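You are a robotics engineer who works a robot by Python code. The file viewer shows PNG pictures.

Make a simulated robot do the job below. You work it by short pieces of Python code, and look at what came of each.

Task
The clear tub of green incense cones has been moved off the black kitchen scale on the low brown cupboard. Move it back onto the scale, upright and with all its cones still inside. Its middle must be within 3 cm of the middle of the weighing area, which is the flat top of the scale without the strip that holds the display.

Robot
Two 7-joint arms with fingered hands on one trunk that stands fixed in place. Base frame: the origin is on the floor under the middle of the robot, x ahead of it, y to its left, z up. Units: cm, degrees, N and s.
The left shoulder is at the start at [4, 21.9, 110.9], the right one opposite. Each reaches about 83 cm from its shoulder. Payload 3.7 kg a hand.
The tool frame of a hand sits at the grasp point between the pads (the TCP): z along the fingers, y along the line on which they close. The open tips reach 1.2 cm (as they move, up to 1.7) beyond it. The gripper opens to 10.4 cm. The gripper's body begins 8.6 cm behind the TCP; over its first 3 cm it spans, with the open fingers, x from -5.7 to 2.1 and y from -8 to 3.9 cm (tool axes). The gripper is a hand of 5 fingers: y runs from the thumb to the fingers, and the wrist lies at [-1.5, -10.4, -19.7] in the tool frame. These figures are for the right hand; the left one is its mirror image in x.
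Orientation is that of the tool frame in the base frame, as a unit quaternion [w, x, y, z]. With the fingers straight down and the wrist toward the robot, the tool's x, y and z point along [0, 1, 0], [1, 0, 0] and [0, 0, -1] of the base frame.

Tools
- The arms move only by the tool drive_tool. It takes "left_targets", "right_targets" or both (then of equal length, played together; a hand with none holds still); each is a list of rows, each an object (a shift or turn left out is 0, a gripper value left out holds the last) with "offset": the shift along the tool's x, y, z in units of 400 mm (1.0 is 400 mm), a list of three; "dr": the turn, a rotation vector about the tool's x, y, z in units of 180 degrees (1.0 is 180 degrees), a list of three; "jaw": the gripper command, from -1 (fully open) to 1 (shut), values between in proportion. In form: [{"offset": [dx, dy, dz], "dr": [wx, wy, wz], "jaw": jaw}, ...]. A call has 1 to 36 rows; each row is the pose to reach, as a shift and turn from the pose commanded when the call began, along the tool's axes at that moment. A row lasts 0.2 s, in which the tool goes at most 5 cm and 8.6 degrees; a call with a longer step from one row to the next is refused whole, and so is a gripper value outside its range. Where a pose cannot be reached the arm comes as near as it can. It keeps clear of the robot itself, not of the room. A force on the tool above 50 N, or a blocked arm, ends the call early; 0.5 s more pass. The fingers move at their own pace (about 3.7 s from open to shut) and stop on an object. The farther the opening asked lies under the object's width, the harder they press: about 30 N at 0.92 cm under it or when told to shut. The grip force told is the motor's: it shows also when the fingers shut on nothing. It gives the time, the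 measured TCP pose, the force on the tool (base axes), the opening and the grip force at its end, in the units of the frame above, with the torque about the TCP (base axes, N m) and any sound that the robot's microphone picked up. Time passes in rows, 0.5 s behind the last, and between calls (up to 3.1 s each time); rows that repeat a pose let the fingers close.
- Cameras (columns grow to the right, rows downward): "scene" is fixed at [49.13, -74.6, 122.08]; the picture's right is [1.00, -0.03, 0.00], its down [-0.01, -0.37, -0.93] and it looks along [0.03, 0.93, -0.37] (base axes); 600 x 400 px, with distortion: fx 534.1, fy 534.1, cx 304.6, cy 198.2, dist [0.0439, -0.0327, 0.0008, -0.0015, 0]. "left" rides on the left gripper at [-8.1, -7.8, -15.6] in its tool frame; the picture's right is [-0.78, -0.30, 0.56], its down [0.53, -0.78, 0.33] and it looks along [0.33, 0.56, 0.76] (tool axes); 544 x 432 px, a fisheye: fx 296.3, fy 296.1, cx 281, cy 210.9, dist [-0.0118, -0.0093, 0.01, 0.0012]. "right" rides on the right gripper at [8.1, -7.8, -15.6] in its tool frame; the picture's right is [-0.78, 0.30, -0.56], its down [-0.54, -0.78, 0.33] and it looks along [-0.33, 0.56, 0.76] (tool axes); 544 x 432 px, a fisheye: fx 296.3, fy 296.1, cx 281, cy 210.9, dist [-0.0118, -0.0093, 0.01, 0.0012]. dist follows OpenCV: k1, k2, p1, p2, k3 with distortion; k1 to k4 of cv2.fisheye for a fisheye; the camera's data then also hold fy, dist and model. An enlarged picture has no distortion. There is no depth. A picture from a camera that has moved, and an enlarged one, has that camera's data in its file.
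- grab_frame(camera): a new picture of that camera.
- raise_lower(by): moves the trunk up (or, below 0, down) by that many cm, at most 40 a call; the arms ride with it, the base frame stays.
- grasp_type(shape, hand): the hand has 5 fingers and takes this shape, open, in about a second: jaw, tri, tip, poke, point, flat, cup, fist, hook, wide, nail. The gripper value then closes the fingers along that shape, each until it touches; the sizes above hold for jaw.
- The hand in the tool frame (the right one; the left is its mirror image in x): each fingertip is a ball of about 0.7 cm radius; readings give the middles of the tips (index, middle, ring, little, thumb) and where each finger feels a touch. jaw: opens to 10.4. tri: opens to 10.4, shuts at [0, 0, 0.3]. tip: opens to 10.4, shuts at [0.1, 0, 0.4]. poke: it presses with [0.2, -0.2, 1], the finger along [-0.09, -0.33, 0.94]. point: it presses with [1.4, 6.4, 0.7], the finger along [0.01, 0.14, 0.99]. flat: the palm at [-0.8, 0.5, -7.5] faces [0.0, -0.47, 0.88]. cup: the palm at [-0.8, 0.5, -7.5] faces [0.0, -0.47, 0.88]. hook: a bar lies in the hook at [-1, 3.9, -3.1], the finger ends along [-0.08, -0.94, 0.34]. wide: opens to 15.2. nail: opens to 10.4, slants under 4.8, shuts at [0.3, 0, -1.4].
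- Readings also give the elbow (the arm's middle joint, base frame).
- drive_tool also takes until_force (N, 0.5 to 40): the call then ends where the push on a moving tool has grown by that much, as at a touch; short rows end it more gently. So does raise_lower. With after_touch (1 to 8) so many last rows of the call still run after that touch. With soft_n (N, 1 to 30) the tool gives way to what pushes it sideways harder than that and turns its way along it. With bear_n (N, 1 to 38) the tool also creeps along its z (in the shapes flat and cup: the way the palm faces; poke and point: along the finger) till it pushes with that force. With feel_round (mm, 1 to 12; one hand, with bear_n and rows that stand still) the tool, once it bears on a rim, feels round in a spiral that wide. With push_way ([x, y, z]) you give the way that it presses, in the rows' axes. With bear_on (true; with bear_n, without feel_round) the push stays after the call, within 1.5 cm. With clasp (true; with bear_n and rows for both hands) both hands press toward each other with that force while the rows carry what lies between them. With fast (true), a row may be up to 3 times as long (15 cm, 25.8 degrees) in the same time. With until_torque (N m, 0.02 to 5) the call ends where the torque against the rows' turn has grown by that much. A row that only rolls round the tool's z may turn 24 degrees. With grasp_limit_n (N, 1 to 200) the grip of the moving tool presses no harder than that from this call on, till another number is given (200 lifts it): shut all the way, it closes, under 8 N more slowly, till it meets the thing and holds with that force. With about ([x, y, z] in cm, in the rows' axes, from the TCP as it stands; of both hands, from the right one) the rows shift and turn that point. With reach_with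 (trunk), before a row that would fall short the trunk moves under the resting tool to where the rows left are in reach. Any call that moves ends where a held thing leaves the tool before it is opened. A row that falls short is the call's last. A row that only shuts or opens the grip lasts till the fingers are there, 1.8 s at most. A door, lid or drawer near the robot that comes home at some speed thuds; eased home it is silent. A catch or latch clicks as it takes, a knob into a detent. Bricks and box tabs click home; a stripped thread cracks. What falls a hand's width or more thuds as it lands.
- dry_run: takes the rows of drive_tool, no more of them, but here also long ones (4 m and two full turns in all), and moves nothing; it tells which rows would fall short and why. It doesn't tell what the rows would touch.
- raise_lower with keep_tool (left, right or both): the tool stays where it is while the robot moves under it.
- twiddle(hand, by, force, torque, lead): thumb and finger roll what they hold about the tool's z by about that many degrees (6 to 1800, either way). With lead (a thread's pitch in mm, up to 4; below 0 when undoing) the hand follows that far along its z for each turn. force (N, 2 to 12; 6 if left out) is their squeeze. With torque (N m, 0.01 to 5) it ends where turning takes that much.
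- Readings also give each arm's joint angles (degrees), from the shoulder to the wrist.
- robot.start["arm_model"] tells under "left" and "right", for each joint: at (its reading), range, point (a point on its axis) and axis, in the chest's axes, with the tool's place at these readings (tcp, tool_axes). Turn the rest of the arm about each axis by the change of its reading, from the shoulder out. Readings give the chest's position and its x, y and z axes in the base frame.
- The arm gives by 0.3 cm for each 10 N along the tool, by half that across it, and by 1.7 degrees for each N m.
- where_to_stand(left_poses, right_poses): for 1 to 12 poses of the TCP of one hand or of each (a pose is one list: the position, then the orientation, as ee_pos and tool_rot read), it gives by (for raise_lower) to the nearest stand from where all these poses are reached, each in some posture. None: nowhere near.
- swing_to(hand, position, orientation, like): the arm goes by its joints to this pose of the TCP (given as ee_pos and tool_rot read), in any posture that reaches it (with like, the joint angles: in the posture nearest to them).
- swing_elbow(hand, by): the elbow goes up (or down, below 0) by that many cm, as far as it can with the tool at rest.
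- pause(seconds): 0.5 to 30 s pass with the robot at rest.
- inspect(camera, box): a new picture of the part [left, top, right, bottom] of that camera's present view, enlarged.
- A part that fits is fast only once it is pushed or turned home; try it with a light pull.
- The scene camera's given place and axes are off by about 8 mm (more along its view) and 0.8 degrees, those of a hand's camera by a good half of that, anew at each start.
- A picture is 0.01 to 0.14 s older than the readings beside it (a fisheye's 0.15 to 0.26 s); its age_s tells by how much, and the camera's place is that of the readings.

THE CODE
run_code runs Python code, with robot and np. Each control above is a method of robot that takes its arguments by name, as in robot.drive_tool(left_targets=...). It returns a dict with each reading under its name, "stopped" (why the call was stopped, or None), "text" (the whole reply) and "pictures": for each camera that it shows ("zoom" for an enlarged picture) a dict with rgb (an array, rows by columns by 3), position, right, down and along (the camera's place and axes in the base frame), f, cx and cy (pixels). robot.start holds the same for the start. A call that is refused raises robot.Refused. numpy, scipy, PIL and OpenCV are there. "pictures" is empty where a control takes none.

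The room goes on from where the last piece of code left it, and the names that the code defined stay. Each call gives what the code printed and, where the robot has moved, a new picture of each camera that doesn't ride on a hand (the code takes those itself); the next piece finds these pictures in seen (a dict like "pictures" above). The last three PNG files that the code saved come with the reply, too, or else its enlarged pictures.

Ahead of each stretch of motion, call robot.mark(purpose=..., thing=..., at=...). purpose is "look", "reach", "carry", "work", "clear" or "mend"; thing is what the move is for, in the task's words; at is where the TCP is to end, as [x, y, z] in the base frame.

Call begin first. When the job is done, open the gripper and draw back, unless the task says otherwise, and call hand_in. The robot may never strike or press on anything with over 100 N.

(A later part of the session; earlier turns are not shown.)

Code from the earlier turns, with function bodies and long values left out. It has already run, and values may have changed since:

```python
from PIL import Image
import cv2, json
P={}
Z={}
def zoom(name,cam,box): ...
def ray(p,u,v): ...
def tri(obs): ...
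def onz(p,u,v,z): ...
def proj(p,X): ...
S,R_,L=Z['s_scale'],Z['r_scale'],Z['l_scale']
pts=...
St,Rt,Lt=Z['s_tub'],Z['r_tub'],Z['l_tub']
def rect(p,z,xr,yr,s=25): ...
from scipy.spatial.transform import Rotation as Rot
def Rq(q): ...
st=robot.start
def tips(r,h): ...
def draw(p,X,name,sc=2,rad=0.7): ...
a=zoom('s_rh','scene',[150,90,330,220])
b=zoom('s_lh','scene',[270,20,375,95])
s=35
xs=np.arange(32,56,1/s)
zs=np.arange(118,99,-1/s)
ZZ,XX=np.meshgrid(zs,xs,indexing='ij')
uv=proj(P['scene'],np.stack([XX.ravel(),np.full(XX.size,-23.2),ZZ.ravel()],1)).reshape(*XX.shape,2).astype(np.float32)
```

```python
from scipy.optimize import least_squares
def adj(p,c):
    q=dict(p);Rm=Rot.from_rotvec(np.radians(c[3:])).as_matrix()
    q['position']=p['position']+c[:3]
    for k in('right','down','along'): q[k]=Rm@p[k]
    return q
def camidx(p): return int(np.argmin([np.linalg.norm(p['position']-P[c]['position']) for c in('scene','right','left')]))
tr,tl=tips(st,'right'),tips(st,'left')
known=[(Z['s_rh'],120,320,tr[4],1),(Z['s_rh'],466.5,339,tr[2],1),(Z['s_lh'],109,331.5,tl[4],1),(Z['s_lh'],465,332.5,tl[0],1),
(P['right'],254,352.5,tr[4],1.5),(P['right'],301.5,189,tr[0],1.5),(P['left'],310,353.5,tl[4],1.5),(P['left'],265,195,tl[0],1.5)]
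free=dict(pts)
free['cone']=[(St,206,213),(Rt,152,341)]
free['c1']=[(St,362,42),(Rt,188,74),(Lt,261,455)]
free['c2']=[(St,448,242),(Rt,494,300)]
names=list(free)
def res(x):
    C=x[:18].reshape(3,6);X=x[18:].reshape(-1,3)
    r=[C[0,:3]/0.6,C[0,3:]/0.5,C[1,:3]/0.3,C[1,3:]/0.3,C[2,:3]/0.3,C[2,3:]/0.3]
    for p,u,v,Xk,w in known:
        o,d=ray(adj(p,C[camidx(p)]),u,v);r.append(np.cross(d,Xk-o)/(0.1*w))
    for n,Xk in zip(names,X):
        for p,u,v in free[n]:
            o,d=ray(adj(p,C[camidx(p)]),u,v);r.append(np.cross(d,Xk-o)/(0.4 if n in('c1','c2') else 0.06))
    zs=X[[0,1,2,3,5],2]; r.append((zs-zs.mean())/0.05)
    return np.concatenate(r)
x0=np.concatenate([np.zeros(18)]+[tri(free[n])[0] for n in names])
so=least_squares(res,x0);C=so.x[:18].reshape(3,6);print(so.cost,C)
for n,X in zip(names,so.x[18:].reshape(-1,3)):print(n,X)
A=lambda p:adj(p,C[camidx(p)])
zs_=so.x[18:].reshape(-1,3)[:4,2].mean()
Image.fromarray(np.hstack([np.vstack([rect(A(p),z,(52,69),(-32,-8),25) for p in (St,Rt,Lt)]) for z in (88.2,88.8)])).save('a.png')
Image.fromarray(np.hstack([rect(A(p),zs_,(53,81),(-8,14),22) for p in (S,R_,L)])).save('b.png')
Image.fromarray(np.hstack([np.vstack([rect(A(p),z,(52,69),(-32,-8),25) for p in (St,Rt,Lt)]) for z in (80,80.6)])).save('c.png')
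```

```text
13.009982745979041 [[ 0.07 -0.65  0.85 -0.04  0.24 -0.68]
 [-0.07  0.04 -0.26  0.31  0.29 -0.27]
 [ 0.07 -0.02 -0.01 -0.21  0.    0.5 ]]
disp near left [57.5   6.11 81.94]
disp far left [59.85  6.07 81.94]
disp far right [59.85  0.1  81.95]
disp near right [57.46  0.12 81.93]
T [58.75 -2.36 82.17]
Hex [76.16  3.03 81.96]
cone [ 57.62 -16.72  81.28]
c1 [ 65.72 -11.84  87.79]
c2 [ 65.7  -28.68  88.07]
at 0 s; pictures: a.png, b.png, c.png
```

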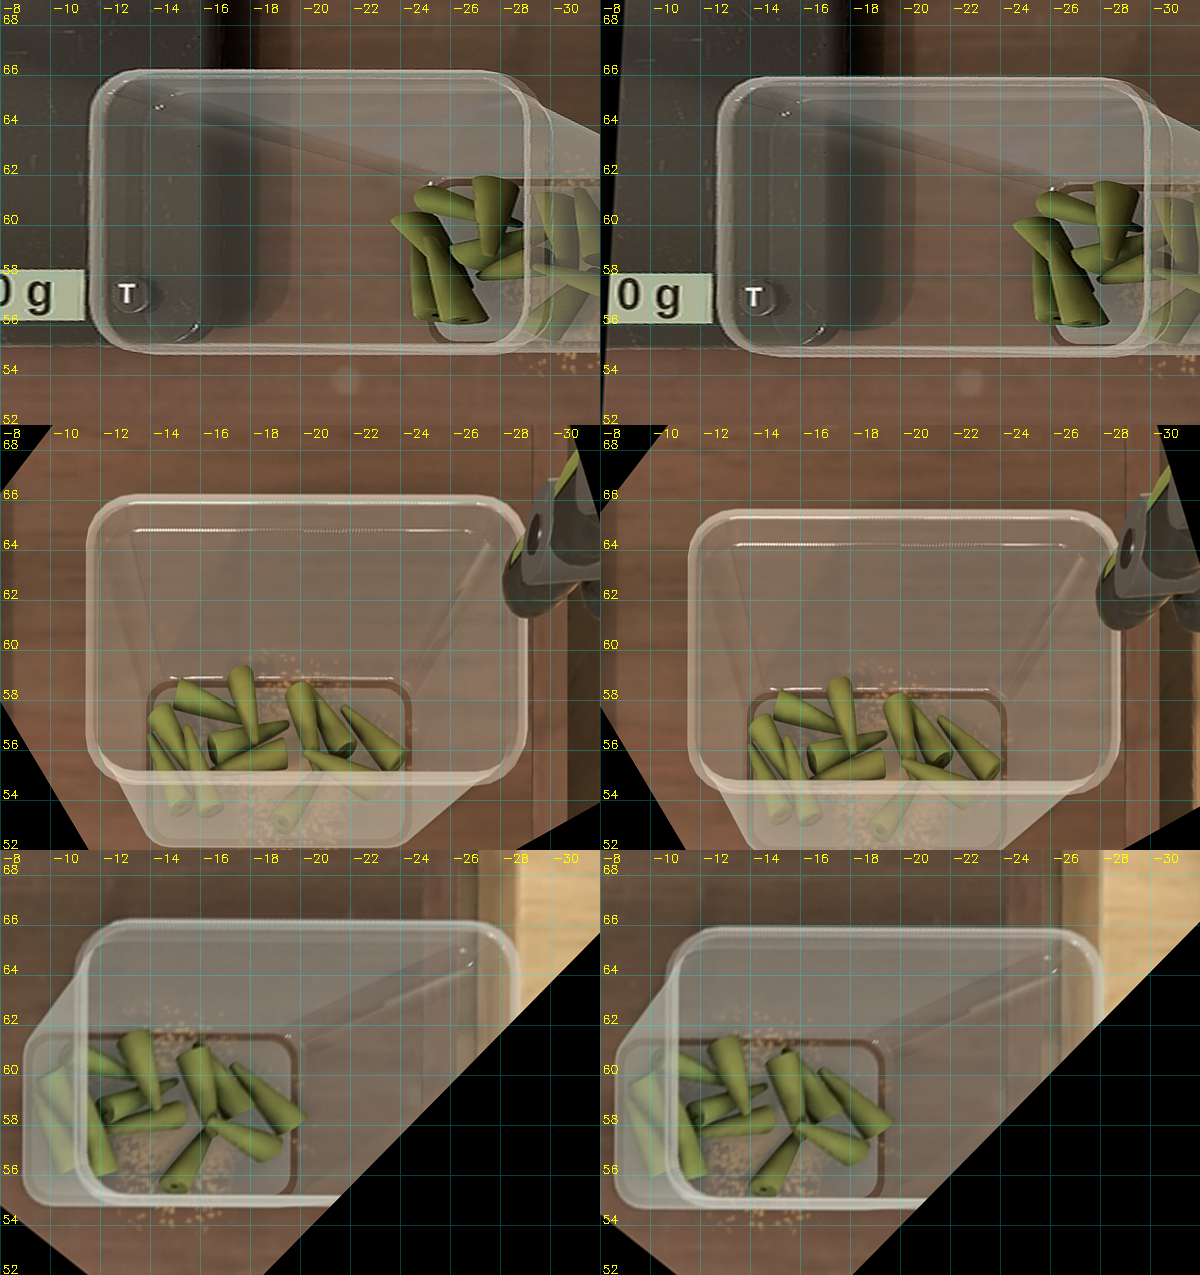

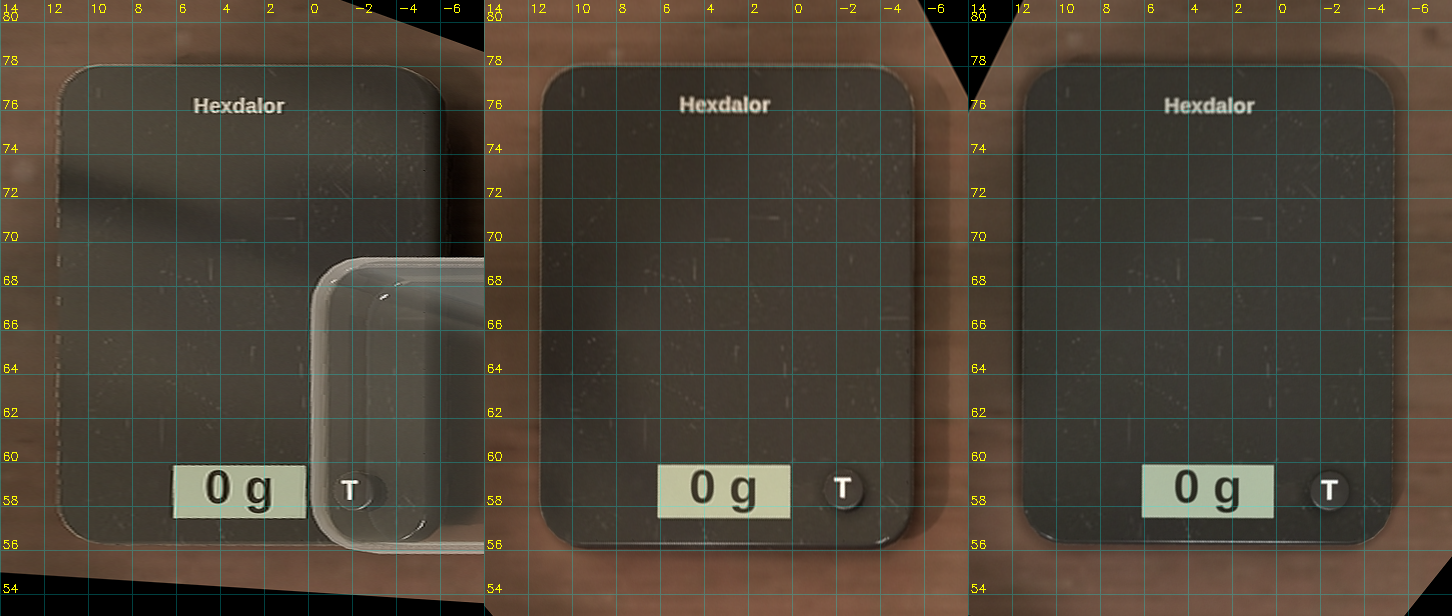

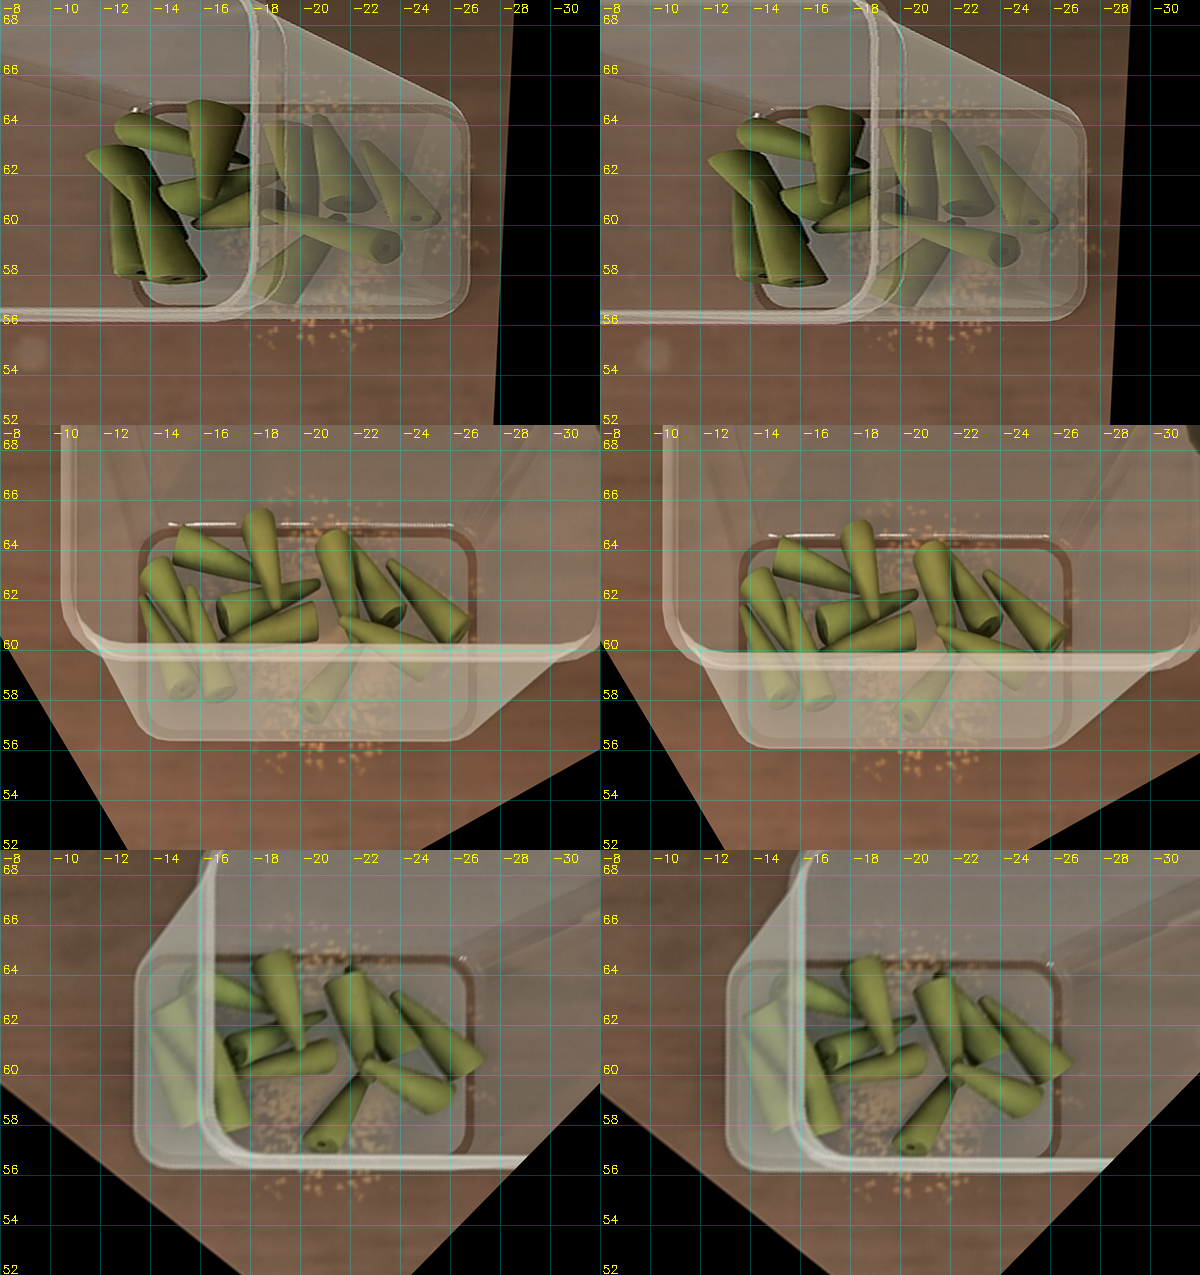

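```python
def rows_from(pos,Rm,poses,jaws=None):
    out=[]
    for i,(p,Q) in enumerate(poses):
        d={'offset':(Rm.T@(np.array(p)-pos)/40).tolist(),'dr':(Rot.from_matrix(Rm.T@Q).as_rotvec()/np.pi).tolist()}
        if jaws is not None and jaws[i] is not None: d['jaw']=float(jaws[i])
        out.append(d)
    return out
R0=np.array([[0,1,0],[1,0,0],[0,0,-1.]])
pos=np.array(st['right_ee_pos']);Rm=Rq(st['right_tool_rot'])
for tilt in (0,5,8):
    Q=Rot.from_euler('y',-tilt,degrees=True).as_matrix()@R0
    poses=[([60.6,-20,95],Q),([60.6,-20,86.3],Q),([60.6,-20,92],Q),([65,-8,92.5],Q),([69.3,3.2,92],Q),([69.3,3.2,88.3],Q)]
    print(tilt,Q[:,2],robot.dry_run(right_targets=rows_from(pos,Rm,poses))['text'])
print('fan base',[onz(A(P['scene']),u,v,81.5) for u,v in[(364,194),(465,198),(418,212)]])
print('fan knob',tri([(A(P['scene']),384,170),(A(P['left']),268,248)]))
print('cage',[onz(A(P['left']),u,v,108) for u,v in[(155,97),(220,115),(265,160),(57,155)]])
for u,v in[(409,2),(401,139),(382,70),(410,60),(430,60)]:
    o,d=ray(A(P['scene']),u,v);print(u,v,[o+d*(y-o[1])/d[1] for y in (16,29)])
```

```text
0 [ 0.  0. -1.] every row is in reach
right fingertips at the last pose, as now bent (base frame): [[75.0, 3.9, 88.1], [75.1, 2.2, 88.0], [75.1, 0.5, 88.4], [74.9, -1.0, 90.3], [63.3, 3.3, 88.2]]
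5 [ 0.09  0.   -1.  ] every row is in reach
right fingertips at the last pose, as now bent (base frame): [[75.0, 3.9, 88.6], [75.1, 2.2, 88.5], [75.0, 0.5, 88.9], [74.7, -1.0, 90.8], [63.3, 3.3, 87.7]]
8 [ 0.14  0.   -0.99] every row is in reach
right fingertips at the last pose, as now bent (base frame): [[75.0, 3.9, 88.9], [75.1, 2.2, 88.8], [75.0, 0.5, 89.2], [74.5, -1.0, 91.1], [63.4, 3.3, 87.3]]
fan base [array([66.38, 29.23, 81.5 ]), array([86.85, 25.83, 81.5 ]), array([75.43, 19.15, 81.5 ])]
fan knob (array([70.41, 30.15, 86.37]), [0.17, 0.17])
cage [array([ 91.65,  29.94, 108.  ]), array([ 72.95,  18.82, 108.  ]), array([ 63.79,  16.04, 108.  ]), array([152.28, 107.66, 108.  ])]
409 2 [array([ 70.23,  16.  , 119.88]), array([ 73.23,  29.  , 119.44])]
401 139 [array([70.43, 16.  , 97.12]), array([73.45, 29.  , 93.44])]
382 70 [array([ 66.41,  16.  , 109.2 ]), array([ 68.86,  29.  , 107.24])]
410 60 [array([ 71.06,  16.  , 110.78]), array([ 74.17,  29.  , 109.05])]
430 60 [array([ 74.45,  16.  , 110.74]), array([ 78.05,  29.  , 109.  ])]
at 0 s; pictures: scene
```

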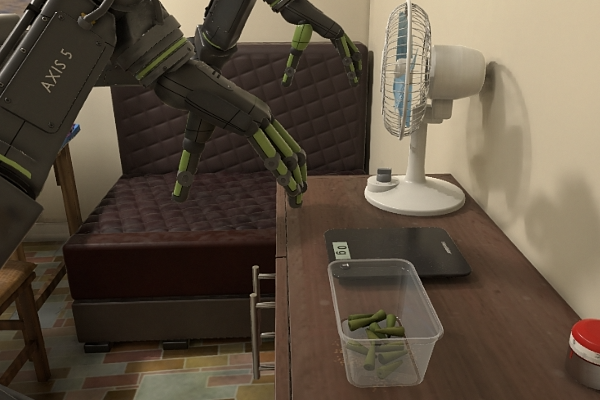

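```python
from scipy.spatial.transform import Slerp
from scipy.special import comb
def bez(ctrl,n,ease=True):
    ctrl=np.array(ctrl,float);k=len(ctrl)-1
    t=np.linspace(0,1,400);B=np.stack([comb(k,i)*t**i*(1-t)**(k-i) for i in range(k+1)],1)@ctrl
    s=np.r_[0,np.cumsum(np.linalg.norm(np.diff(B,axis=0),axis=1))];s/=s[-1]
    u=np.arange(1,n+1)/n
    if ease:u=u*u*(3-2*u)
    return np.stack([np.interp(u,s,B[:,j]) for j in range(3)],1),u
def plan(ctrl,Q,n,jaws=None):
    pts_,u=bez([cmd[0]]+list(ctrl),n)
    Qs=Slerp([0,1],Rot.from_matrix([cmd[1],Q]))(u).as_matrix()
    return rows_from(cmd[0],cmd[1],list(zip(pts_,Qs)),jaws)
def show(r):
    print('\n'.join(l for l in r['text'].split('\n') if not l.startswith('left_')))
QG=Rot.from_euler('y',-3,degrees=True).as_matrix()@R0
robot.mark(purpose='reach',thing='clear tub of green incense cones',at=[60.6,-19.9,87.0])
r=robot.grasp_type(shape='wide',hand='right');show(r)
cmd=[np.array(r['right_ee_pos']),Rq(r['right_tool_rot'])]
goal=[60.6,-19.9,90.5]
r=robot.drive_tool(right_targets=plan([[55,-21,102],[60.6,-19.9,98],goal],QG,11));show(r)
cmd=[np.array(goal),QG]
zoom('s1','scene',[270,170,490,390])
p=robot.grab_frame(camera='right')['pictures']['right'];Z['r1']=p
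Image.fromarray(p['rgb']).resize((1088,864),Image.LANCZOS).save('r1.png')
```

```text
t: 0.9
right_ee_pos: [44.54, -23.24, 102.75]
right_tool_rot: [-0.001, 0.707, 0.707, -0.001]
right_contact_force: [0.1, -0.3, 0.3]
right_ft_torque: [0.02, 0.03, 0.01]
right_opening: 14.97
right_grip_force: 0.1
right_shape: wide
right_fingertips: [[0.54, 8.15, -1.33], [-1.07, 8.19, -1.2], [-2.82, 8.01, -1.32], [-4.42, 7.45, -3.41], [-0.02, -8.33, -1.46]]
right_joint angles: [67.8, 50.6, -36.3, 124.3, 62.3, -108.8, 52.0]
right_elbow: [23.86, -45.62, 104.45]
trunk travel left (down, up): [-34.6, 12.5]
chest position: [0.26, -0.02, 110.79]
chest axes: [[1.0, 0.0, -0.0022], [0.0, 1.0, 0.0004], [0.0022, -0.0004, 1.0]]
t: 4.2
right_ee_pos: [60.44, -19.74, 90.5]
right_tool_rot: [0.018, 0.706, 0.708, 0.019]
right_contact_force: [-0.3, 0.5, -1.0]
right_ft_torque: [0.03, 0.01, -0.01]
right_opening: 15.22
right_grip_force: 0.1
right_shape: wide
right_fingertips: [[0.62, 8.21, -1.44], [-1.08, 8.3, -1.32], [-2.76, 8.45, -1.72], [-4.58, 7.65, -3.64], [-0.02, -8.25, -1.54]]
right_joint angles: [64.9, 37.9, -55.0, 93.5, 42.4, -79.9, 43.7]
right_elbow: [27.84, -39.96, 100.89]
right joints allow a turn about the tool's z of: [120.0, -110.0]
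trunk travel left (down, up): [-34.6, 12.5]
chest position: [0.31, 0.01, 110.8]
chest axes: [[1.0, 0.0, -0.0026], [0.0, 1.0, 0.0002], [0.0026, -0.0002, 1.0]]
s1 (396, 600, 3) {'position': array([ 49.13, -74.6 , 122.08]), 'right': array([ 1.  , -0.03,  0.  ]), 'down': array([-0.01, -0.37, -0.93]), 'along': array([ 0.03,  0.93, -0.37]), 'f': 966.0, 'cx': 164.0, 'cy': 50.9, 'age_s': 0.074}
at 4 s; pictures: scene, s1.png, r1.png
```

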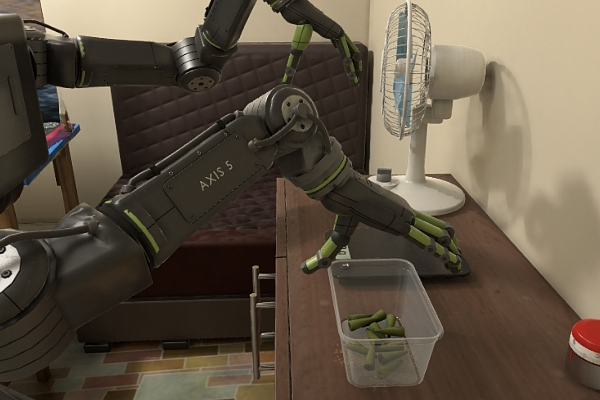

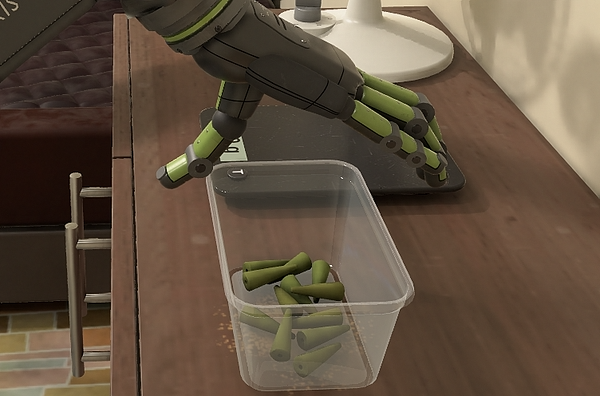

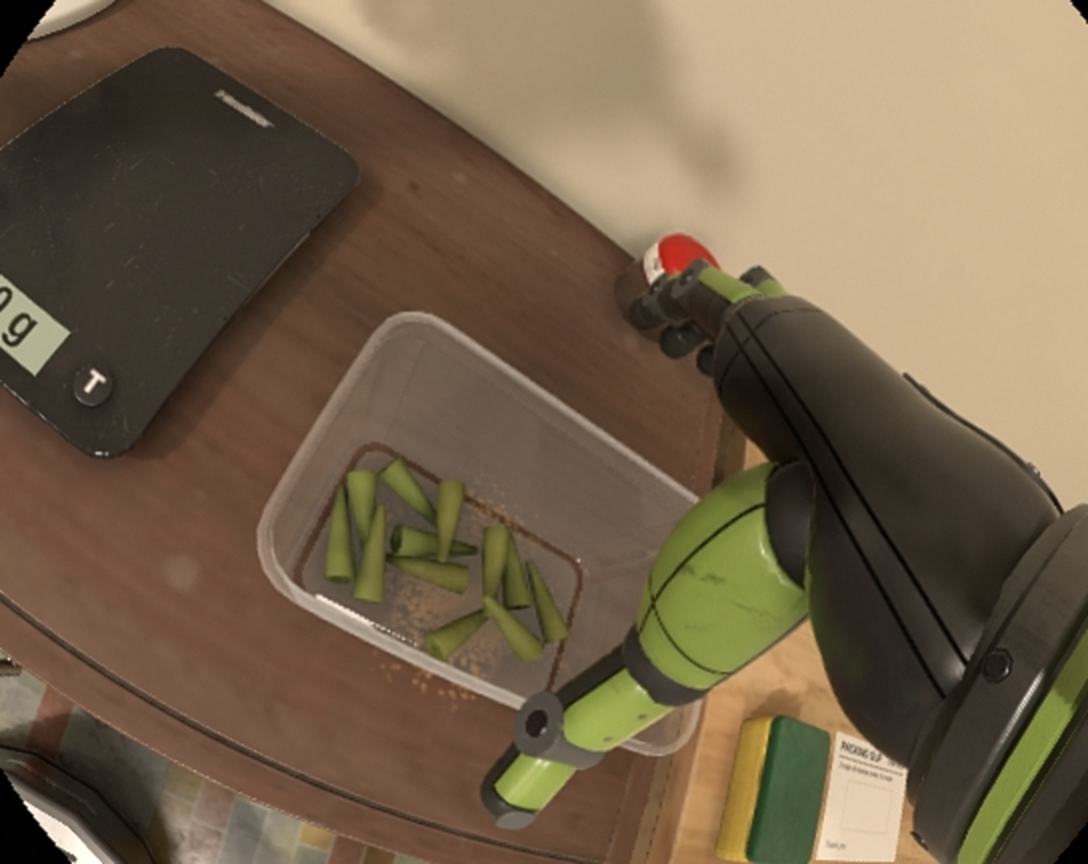

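```python
Image.fromarray(np.vstack([rect(A(Z['r1']),z,(52,69),(-32,-8),25) for z in (88.1,80)])).save('a.png')
def side(p,y,xr,zr,s=35):
    xs=np.arange(xr[0],xr[1],1/s); zs=np.arange(zr[1],zr[0],-1/s)
    ZZ,XX=np.meshgrid(zs,xs,indexing='ij')
    uv=proj(p,np.stack([XX.ravel(),np.full(XX.size,y),ZZ.ravel()],1)).reshape(*XX.shape,2).astype(np.float32)
    im=cv2.remap(np.ascontiguousarray(p['rgb']),uv[...,0],uv[...,1],cv2.INTER_CUBIC);ov=im.copy()
    for x in range(xr[0],xr[1],2):
        c=(x-xr[0])*s;cv2.line(ov,(c,0),(c,im.shape[0]),(0,255,255),1)
        for I in(im,ov):cv2.putText(I,str(x),(c+2,12),0,0.4,(255,255,0),1)
    for z in range(zr[0],zr[1],2):
        c=(zr[1]-z)*s;cv2.line(ov,(0,c),(im.shape[1],c),(0,255,255),1)
        for I in(im,ov):cv2.putText(I,str(z),(2,c-2),0,0.4,(255,255,0),1)
    return cv2.addWeighted(im,.75,ov,.25,0)
Image.fromarray(side(A(Z['s1']),-19.8,(48,74),(86,104))).save('b.png')
Image.fromarray(side(A(Z['s_lh']),18.2,(44,70),(102,120))).save('c.png')
print(tips(r,'right'))
```

```text
[[ 68.56 -19.1   92.37]
 [ 68.66 -20.8   92.25]
 [ 68.8  -22.48  92.66]
 [ 67.9  -24.3   94.53]
 [ 52.12 -19.79  91.61]]
at 4 s; pictures: a.png, b.png, c.png
```

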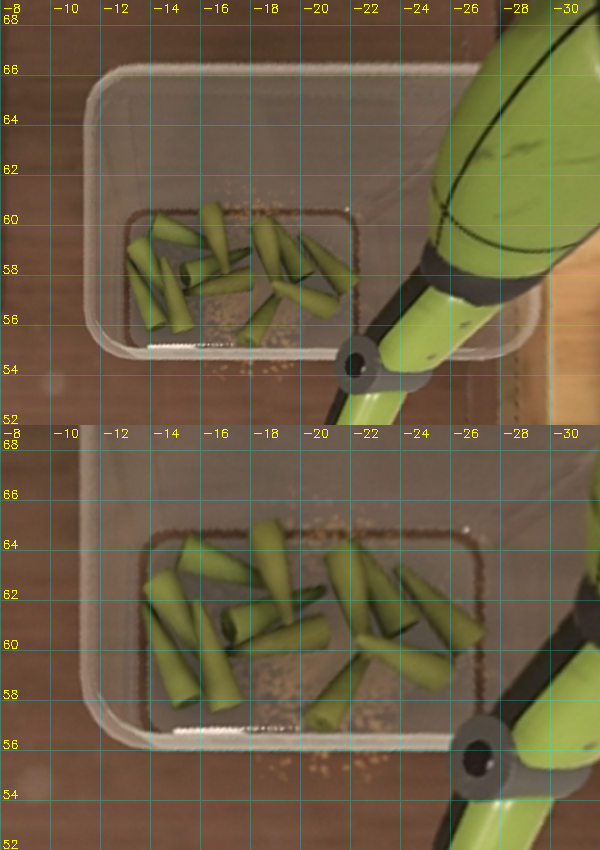

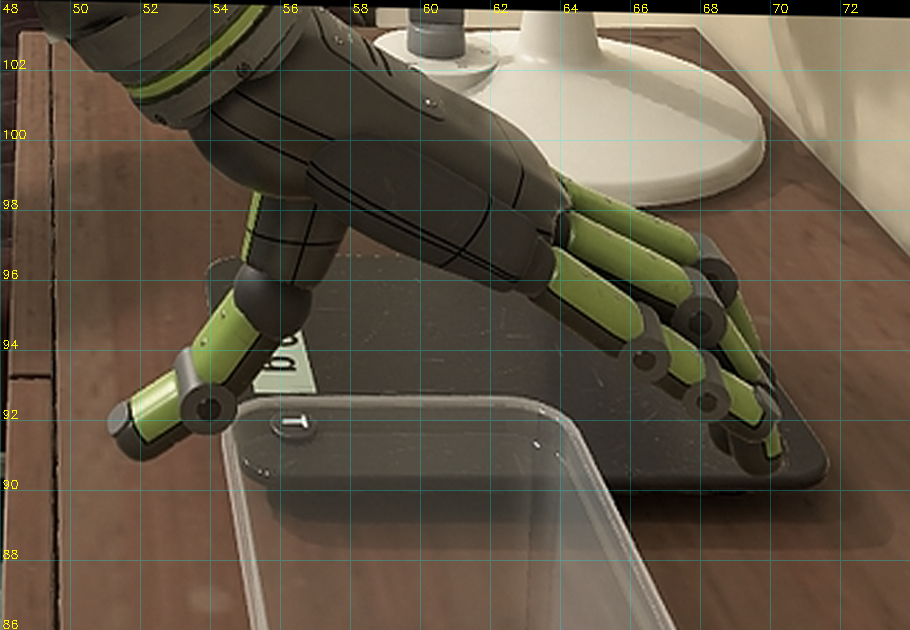

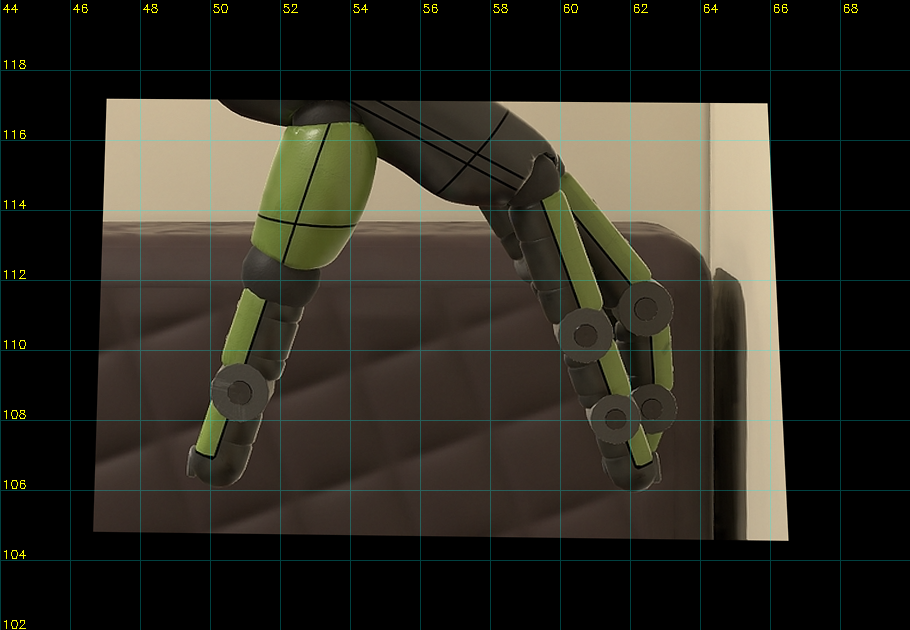

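```python
J=lambda w:1-2*w/15.2
goal=[60.65,-20.05,89.3]
r=robot.drive_tool(right_targets=plan([goal],QG,3,[J(14),J(13),J(12.5)]));show(r)
cmd=[np.array(goal),QG]
zoom('s2','scene',[290,210,470,330])
p=robot.grab_frame(camera='right')['pictures']['right'];Z['r2']=p
Image.fromarray(p['rgb']).resize((1088,864),Image.LANCZOS).save('r1.png')
Image.fromarray(side(A(Z['s2']),-19.9,(48,74),(84,100))).save('b.png')
print(tips(r,'right'))
```

```text
t: 5.2
right_ee_pos: [60.5, -19.85, 89.37]
right_tool_rot: [0.018, 0.706, 0.708, 0.018]
right_contact_force: [0.3, 0.7, 0.0]
right_ft_torque: [-0.01, -0.01, 0.0]
right_opening: 12.91
right_grip_force: 6.5
right_shape: wide
right_fingertips: [[0.6, 7.03, -0.34], [-1.09, 7.13, -0.27], [-2.76, 7.07, -0.6], [-4.28, 6.62, -2.64], [-0.02, -7.21, -0.53]]
right_joint angles: [63.6, 38.2, -55.2, 93.4, 41.7, -78.6, 43.8]
right_elbow: [27.5, -40.4, 100.19]
right joints allow a turn about the tool's z of: [120.0, -110.0]
trunk travel left (down, up): [-34.6, 12.5]
chest position: [0.3, -0.0, 110.91]
chest axes: [[1.0, 0.0, -0.0027], [0.0, 1.0, 0.0002], [0.0027, -0.0002, 1.0]]
s2 (396, 600, 3) {'position': array([ 49.13, -74.6 , 122.08]), 'right': array([ 1.  , -0.03,  0.  ]), 'down': array([-0.01, -0.37, -0.93]), 'along': array([ 0.03,  0.93, -0.37]), 'f': 1766.2, 'cx': 51.2, 'cy': -39.0, 'age_s': 0.087}
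[[ 67.5  -19.23  90.07]
 [ 67.61 -20.92  90.  ]
 [ 67.54 -22.59  90.33]
 [ 66.99 -24.11  92.34]
 [ 53.27 -19.89  89.53]]
at 5 s; pictures: scene, s2.png, r1.png, b.png
```

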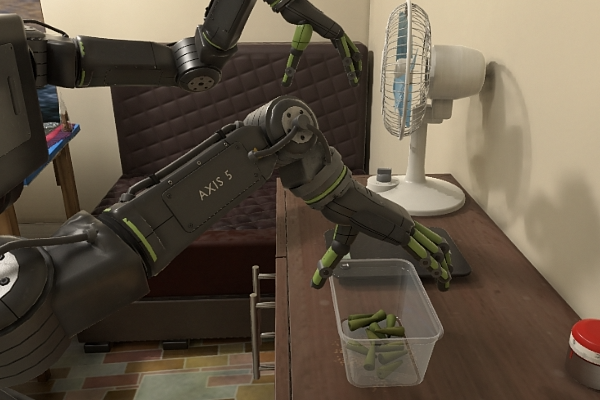

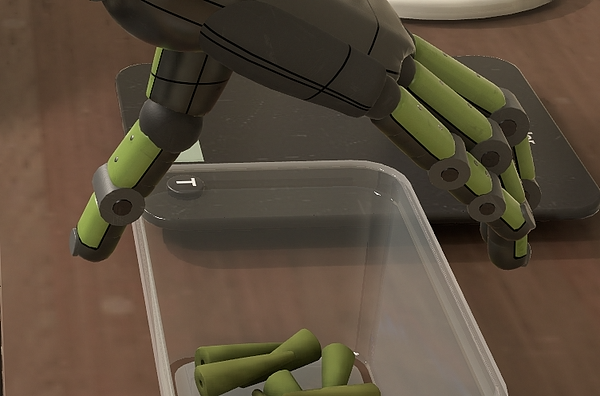

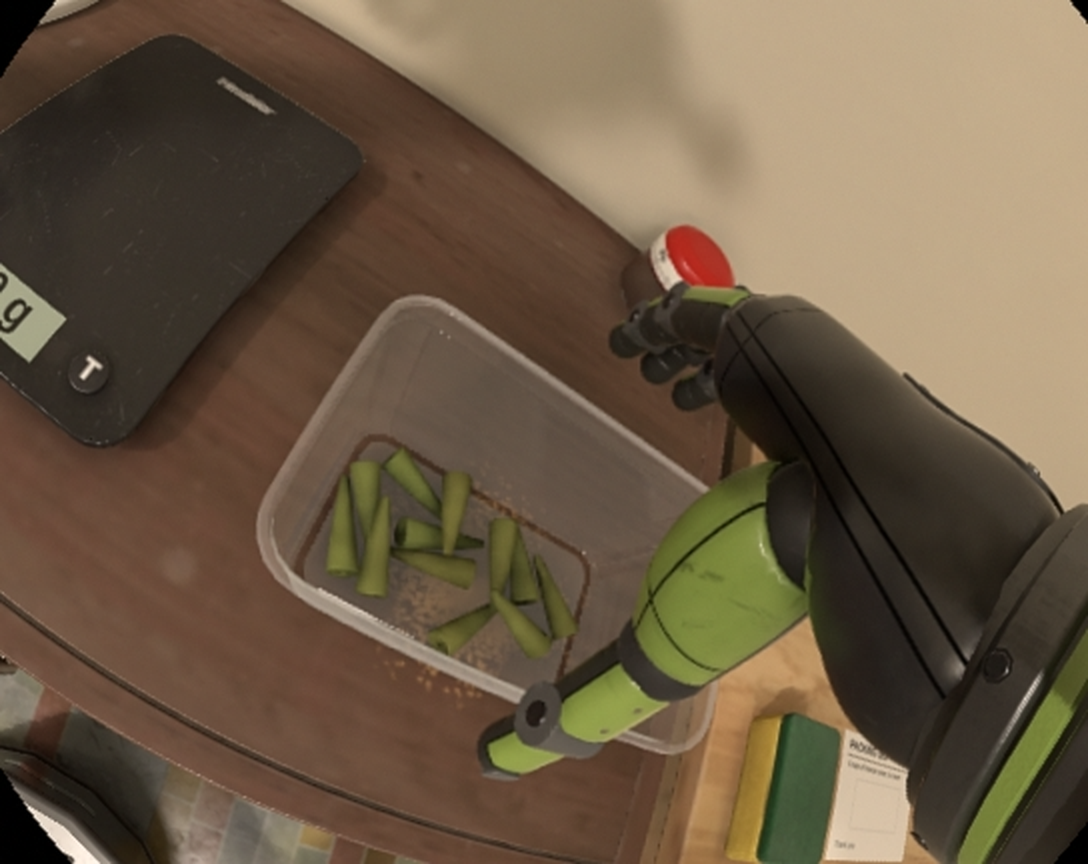

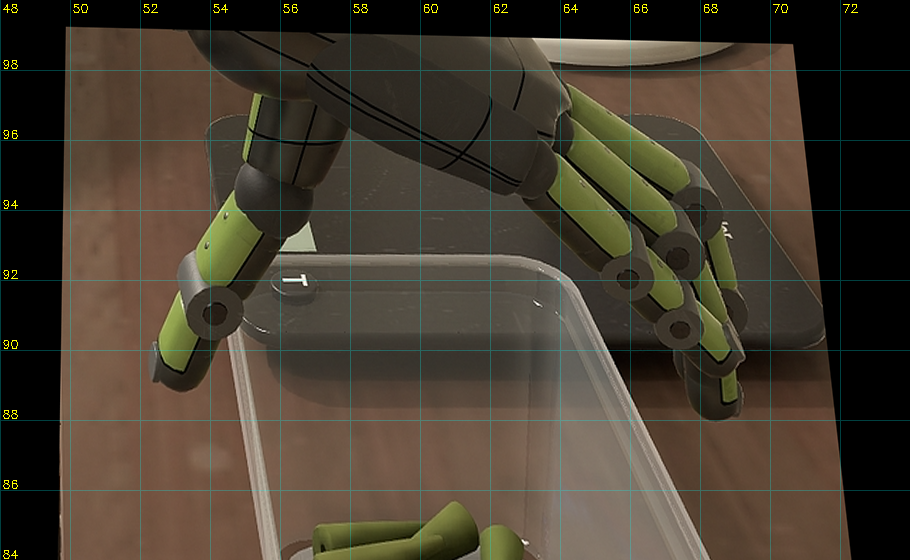

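```python
goal=[60.65,-20.05,86.9]
r=robot.drive_tool(right_targets=plan([goal],QG,5,[J(13.5)]*5),until_force=4);show(r)
cmd=[np.array(goal),QG]
if not r['stopped']:
    r=robot.drive_tool(right_targets=[{'jaw':J(9.5)}],grasp_limit_n=7);show(r)
zoom('s3','scene',[290,250,480,395])
p=robot.grab_frame(camera='right')['pictures']['right'];Z['r3']=p
Image.fromarray(p['rgb']).resize((1088,864),Image.LANCZOS).save('r1.png')
Image.fromarray(side(A(Z['s3']),-19.9,(48,74),(80,96))).save('b.png')
print(tips(r,'right'))
```

```text
t: 6.8
right_ee_pos: [60.48, -19.86, 86.98]
right_tool_rot: [0.018, 0.706, 0.708, 0.018]
right_contact_force: [-0.4, 0.3, -0.3]
right_ft_torque: [-0.04, -0.01, -0.01]
right_opening: 13.58
right_grip_force: 0.2
right_shape: wide
right_fingertips: [[0.61, 7.37, -0.71], [-1.15, 7.36, -0.57], [-2.81, 7.51, -0.9], [-4.27, 6.87, -2.74], [0.03, -7.52, -0.72]]
right_joint angles: [61.0, 38.1, -55.8, 92.6, 39.8, -75.9, 44.2]
right_elbow: [27.1, -40.29, 99.26]
right joints allow a turn about the tool's z of: [120.0, -110.0]
trunk travel left (down, up): [-34.6, 12.5]
chest position: [0.3, -0.0, 110.91]
chest axes: [[1.0, 0.0, -0.0027], [0.0, 1.0, 0.0002], [0.0027, -0.0002, 1.0]]
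t: 8.1
right_ee_pos: [60.53, -19.92, 87.02]
right_tool_rot: [0.018, 0.706, 0.708, 0.019]
right_contact_force: [-0.8, -1.2, 2.2]
right_mean force: [-0.11, 0.02, 0.9]
right_ft_torque: [-0.01, -0.09, -0.02]
right_opening: 11.35
right_grip_force: 7.3
right_shape: wide
right_fingertips: [[0.59, 6.27, 0.12], [-1.16, 6.1, 0.22], [-2.83, 6.24, -0.15], [-4.31, 5.52, -1.8], [-0.02, -6.32, -0.15]]
right_touch: [[0.68, 5.62, -0.56], [-1.0, 5.66, -0.15], [-2.81, 5.53, -0.52], -, [0.06, -5.72, -1.3]]
right_joint angles: [61.1, 38.1, -55.7, 92.7, 39.8, -75.9, 44.2]
right_elbow: [27.08, -40.18, 99.54]
right joints allow a turn about the tool's z of: [120.0, -110.0]
trunk travel left (down, up): [-34.6, 12.5]
chest position: [0.25, 0.01, 110.91]
chest axes: [[1.0, 0.0, -0.0022], [0.0, 1.0, 0.0001], [0.0022, -0.0001, 1.0]]
s3 (396, 600, 3) {'position': array([ 49.13, -74.6 , 122.08]), 'right': array([ 1.  , -0.03,  0.  ]), 'down': array([-0.01, -0.37, -0.93]), 'along': array([ 0.03,  0.93, -0.37]), 'f': 1467.4, 'cx': 79.8, 'cy': -141.6, 'age_s': 0.072}
[[ 66.8  -19.31  87.23]
 [ 66.64 -21.06  87.12]
 [ 66.76 -22.73  87.49]
 [ 65.96 -24.22  89.1 ]
 [ 54.21 -19.96  86.84]]
at 8 s; pictures: scene, s3.png, r1.png, b.png
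```

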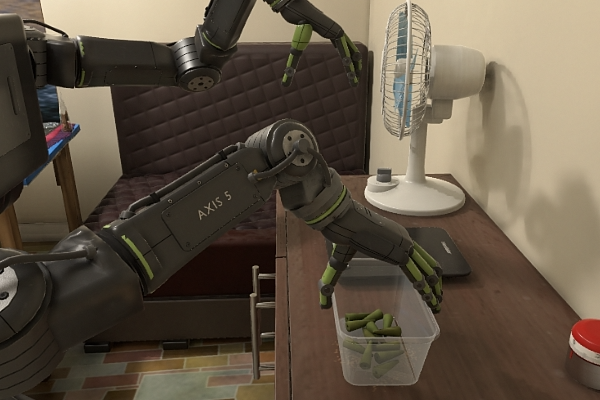

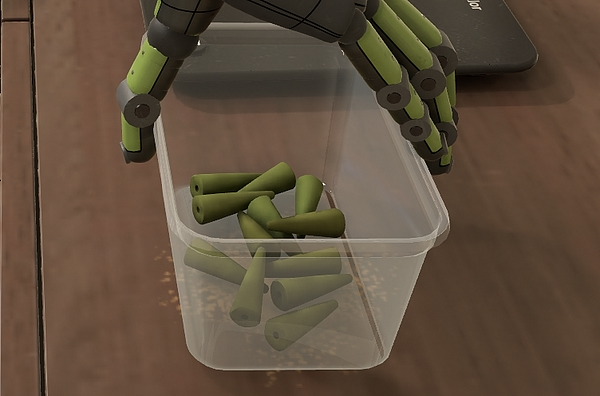

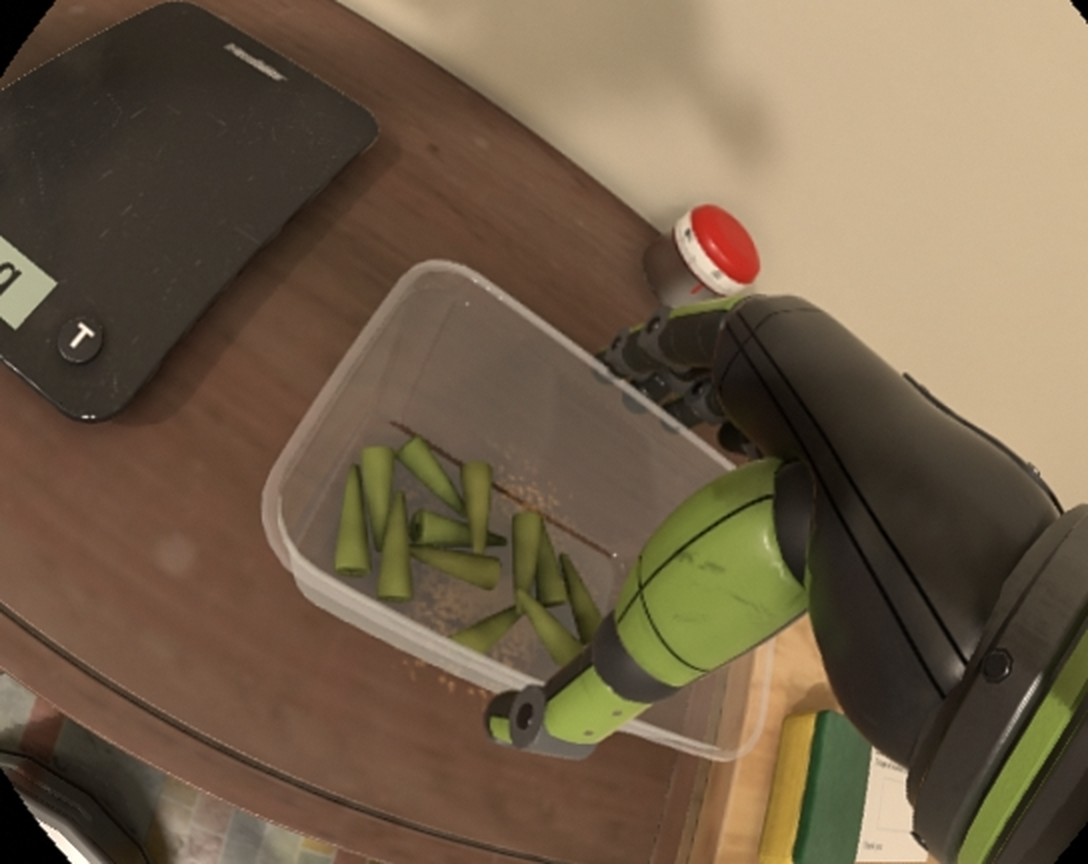

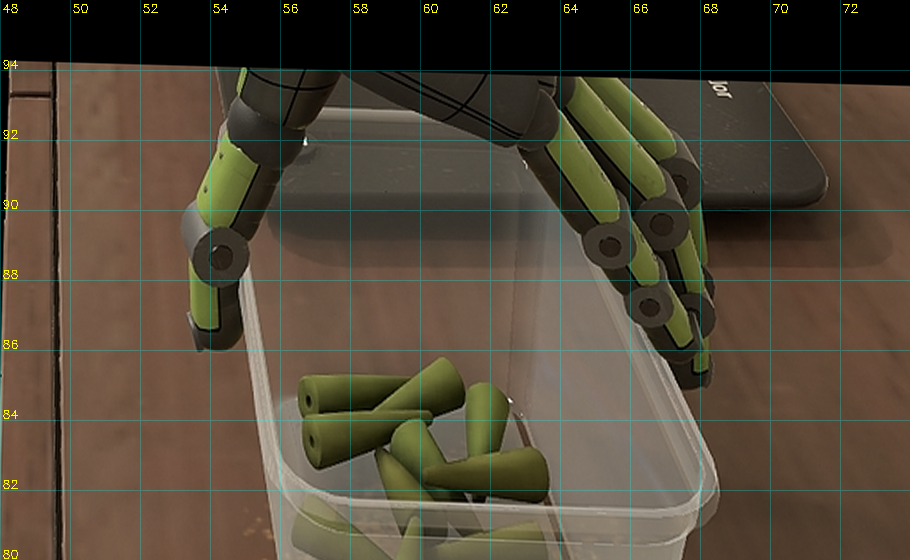

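```python
robot.mark(purpose='carry',thing='clear tub of green incense cones',at=[69.3,3.1,89.0])
goal=[61.3,-18.3,91.8]
r=robot.drive_tool(right_targets=plan([[60.65,-20.05,90.8],goal],QG,7));show(r)
cmd=[np.array(goal),QG]
zoom('s4','scene',[290,200,480,380])
p=robot.grab_frame(camera='right')['pictures']['right'];Z['r4']=p
Image.fromarray(p['rgb']).resize((1088,864),Image.LANCZOS).save('r1.png')
print(tips(r,'right'))
goal2=[69.4,2.9,90.6]
rows2=plan([[63,-14,94.5],[69.4,2.9,94.5],goal2],QG,15)
print(robot.dry_run(right_targets=rows2)['text'])
```

```text
t: 10.0
right_ee_pos: [61.05, -18.2, 91.98]
right_tool_rot: [0.018, 0.706, 0.708, 0.019]
right_contact_force: [0.5, -0.2, 0.2]
right_ft_torque: [0.01, 0.01, -0.01]
right_opening: 11.05
right_grip_force: 6.6
right_shape: wide
right_fingertips: [[0.61, 6.12, 0.16], [-1.16, 6.07, 0.29], [-2.85, 5.97, 0.03], [-4.31, 5.52, -1.8], [-0.03, -6.29, -0.08]]
right_touch: [[0.61, 5.47, -0.26], [-1.21, 5.5, -0.01], [-2.85, 5.45, -0.29], -, [-0.03, -5.66, -1.36]]
right_joint angles: [66.8, 34.7, -54.4, 91.6, 42.0, -82.2, 43.4]
right_elbow: [29.23, -38.7, 101.59]
right joints allow a turn about the tool's z of: [110.0, -100.0]
trunk travel left (down, up): [-34.6, 12.5]
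chest position: [0.31, 0.01, 110.91]
chest axes: [[1.0, 0.0, -0.0028], [0.0, 1.0, 0.0001], [0.0028, -0.0001, 1.0]]
s4 (396, 600, 3) {'position': array([ 49.13, -74.6 , 122.08]), 'right': array([ 1.  , -0.03,  0.  ]), 'down': array([-0.01, -0.37, -0.93]), 'along': array([ 0.03,  0.93, -0.37]), 'f': 1180.1, 'cx': 122.8, 'cy': -3.9, 'age_s': 0.045}
[[ 67.17 -17.57  92.14]
 [ 67.13 -19.34  92.01]
 [ 67.02 -21.03  92.26]
 [ 66.48 -22.5   94.06]
 [ 54.76 -18.25  91.73]]
every row is in reach
right fingertips at the last pose, as now bent (base frame): [[75.4, 3.6, 90.9], [75.3, 1.9, 90.7], [75.2, 0.2, 91.0], [74.6, -1.3, 92.8], [63.0, 2.9, 90.5]]
at 10 s; pictures: scene, s4.png, r1.png
```

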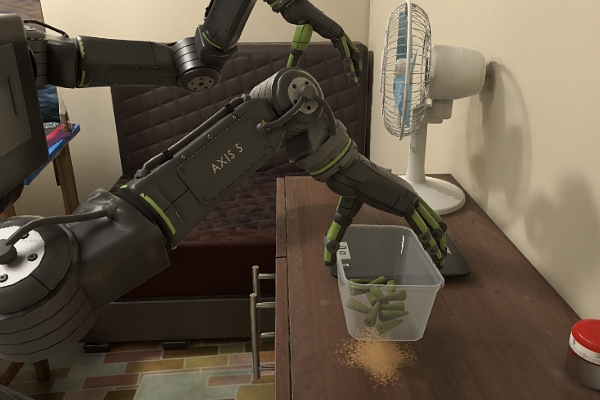

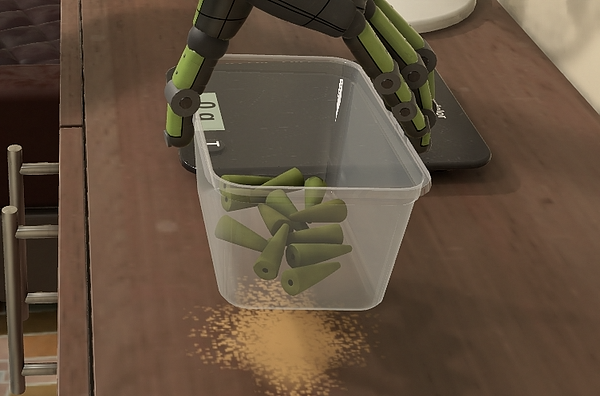

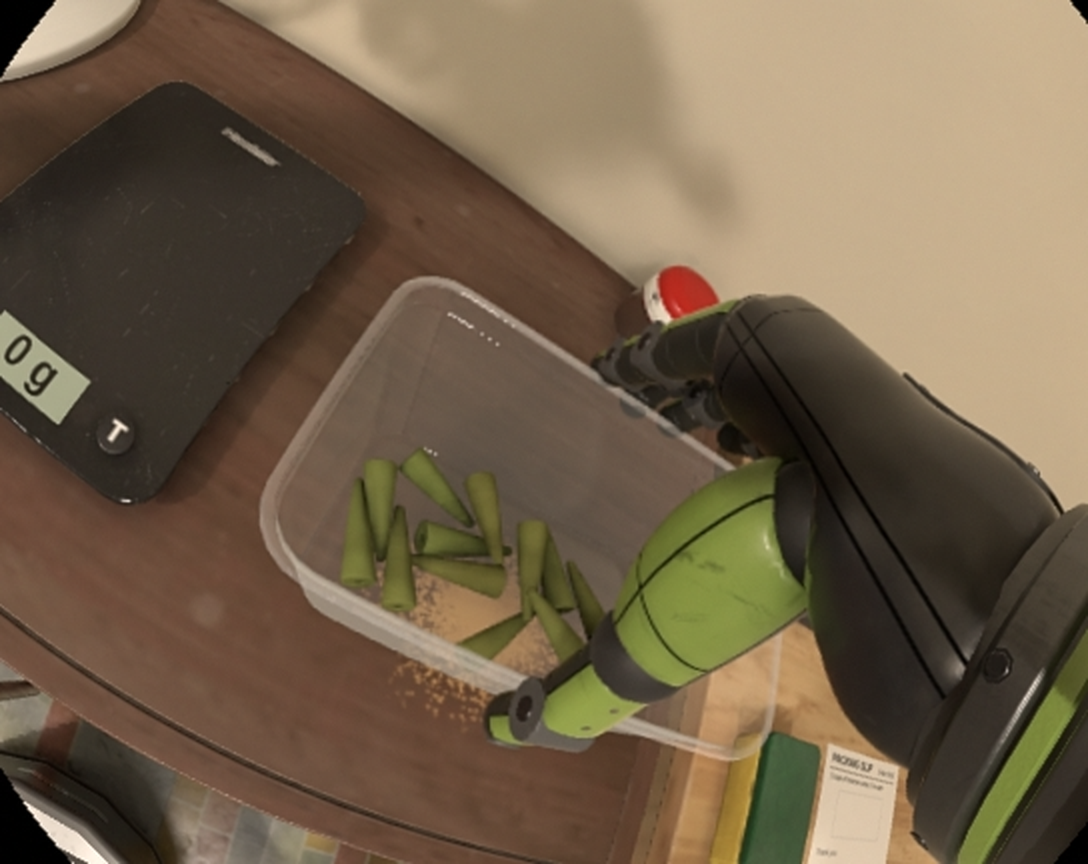

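```python
def rr(a,b,rad,z):
    o=[]
    for sx,sy,t0 in((1,1,0),(-1,1,90),(-1,-1,180),(1,-1,270)):
        t=np.radians(np.linspace(t0,t0+90,12));o.append(np.stack([sx*(a-rad)+rad*np.cos(t),sy*(b-rad)+rad*np.sin(t),np.full(12,z)],1))
    return np.vstack(o)
RIM=rr(5.68,8.8,2.1,8.2);BOT=rr(4.25,6.72,1.6,0)
def model(x,M): return Rot.from_rotvec(np.radians(x[3:])).apply(M)+x[:3]
def dpoly(uv,q):
    a=uv;b=np.roll(uv,-1,0);d=b-a;t=np.clip(((q-a)*d).sum(1)/(d*d).sum(1),0,1)
    return np.linalg.norm(a+t[:,None]*d-q,axis=1).min()
def fit(obs,x0):
    def f(x):
        o=[]
        for p,M,qs in obs:
            uv=proj(p,model(x,M));sc=np.linalg.norm(x[:3]-p['position'])/p['f']
            o+=[dpoly(uv,np.array(q,float))*sc for q in qs]
        return o
    s=least_squares(f,x0);return s.x,np.abs(s.fun).max()
def over(p,x,sc=2):
    im=cv2.resize(np.ascontiguousarray(p['rgb']),None,fx=sc,fy=sc,interpolation=cv2.INTER_CUBIC)
    for M in(RIM,BOT):cv2.polylines(im,[((proj(p,model(x,M))+.5)*sc).astype(np.int32)],True,(255,0,0),1)
    return Image.fromarray(im)
ps,pr=A(Z['s4']),A(Z['r4'])
x4,e=fit([(ps,RIM,[(250,54.5),(330,57),(370,81),(429,175),(203,170),(300,190)]),(ps,BOT,[(250,309),(360,310),(382,299),(220,294)]),
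 (pr,RIM,np.array([(430,276),(550,333),(700,441),(330,375),(261,510),(776,700),(735,759)])/2)],np.array([61,-18.5,85,0,2,0.]))
print(x4,e);over(ps,x4).save('a.png');over(pr,x4).save('b.png')
```

```text
[ 60.66 -19.05  84.91  -4.15   1.32   0.5 ] 0.2779961690420076
at 10 s; pictures: a.png, b.png
```

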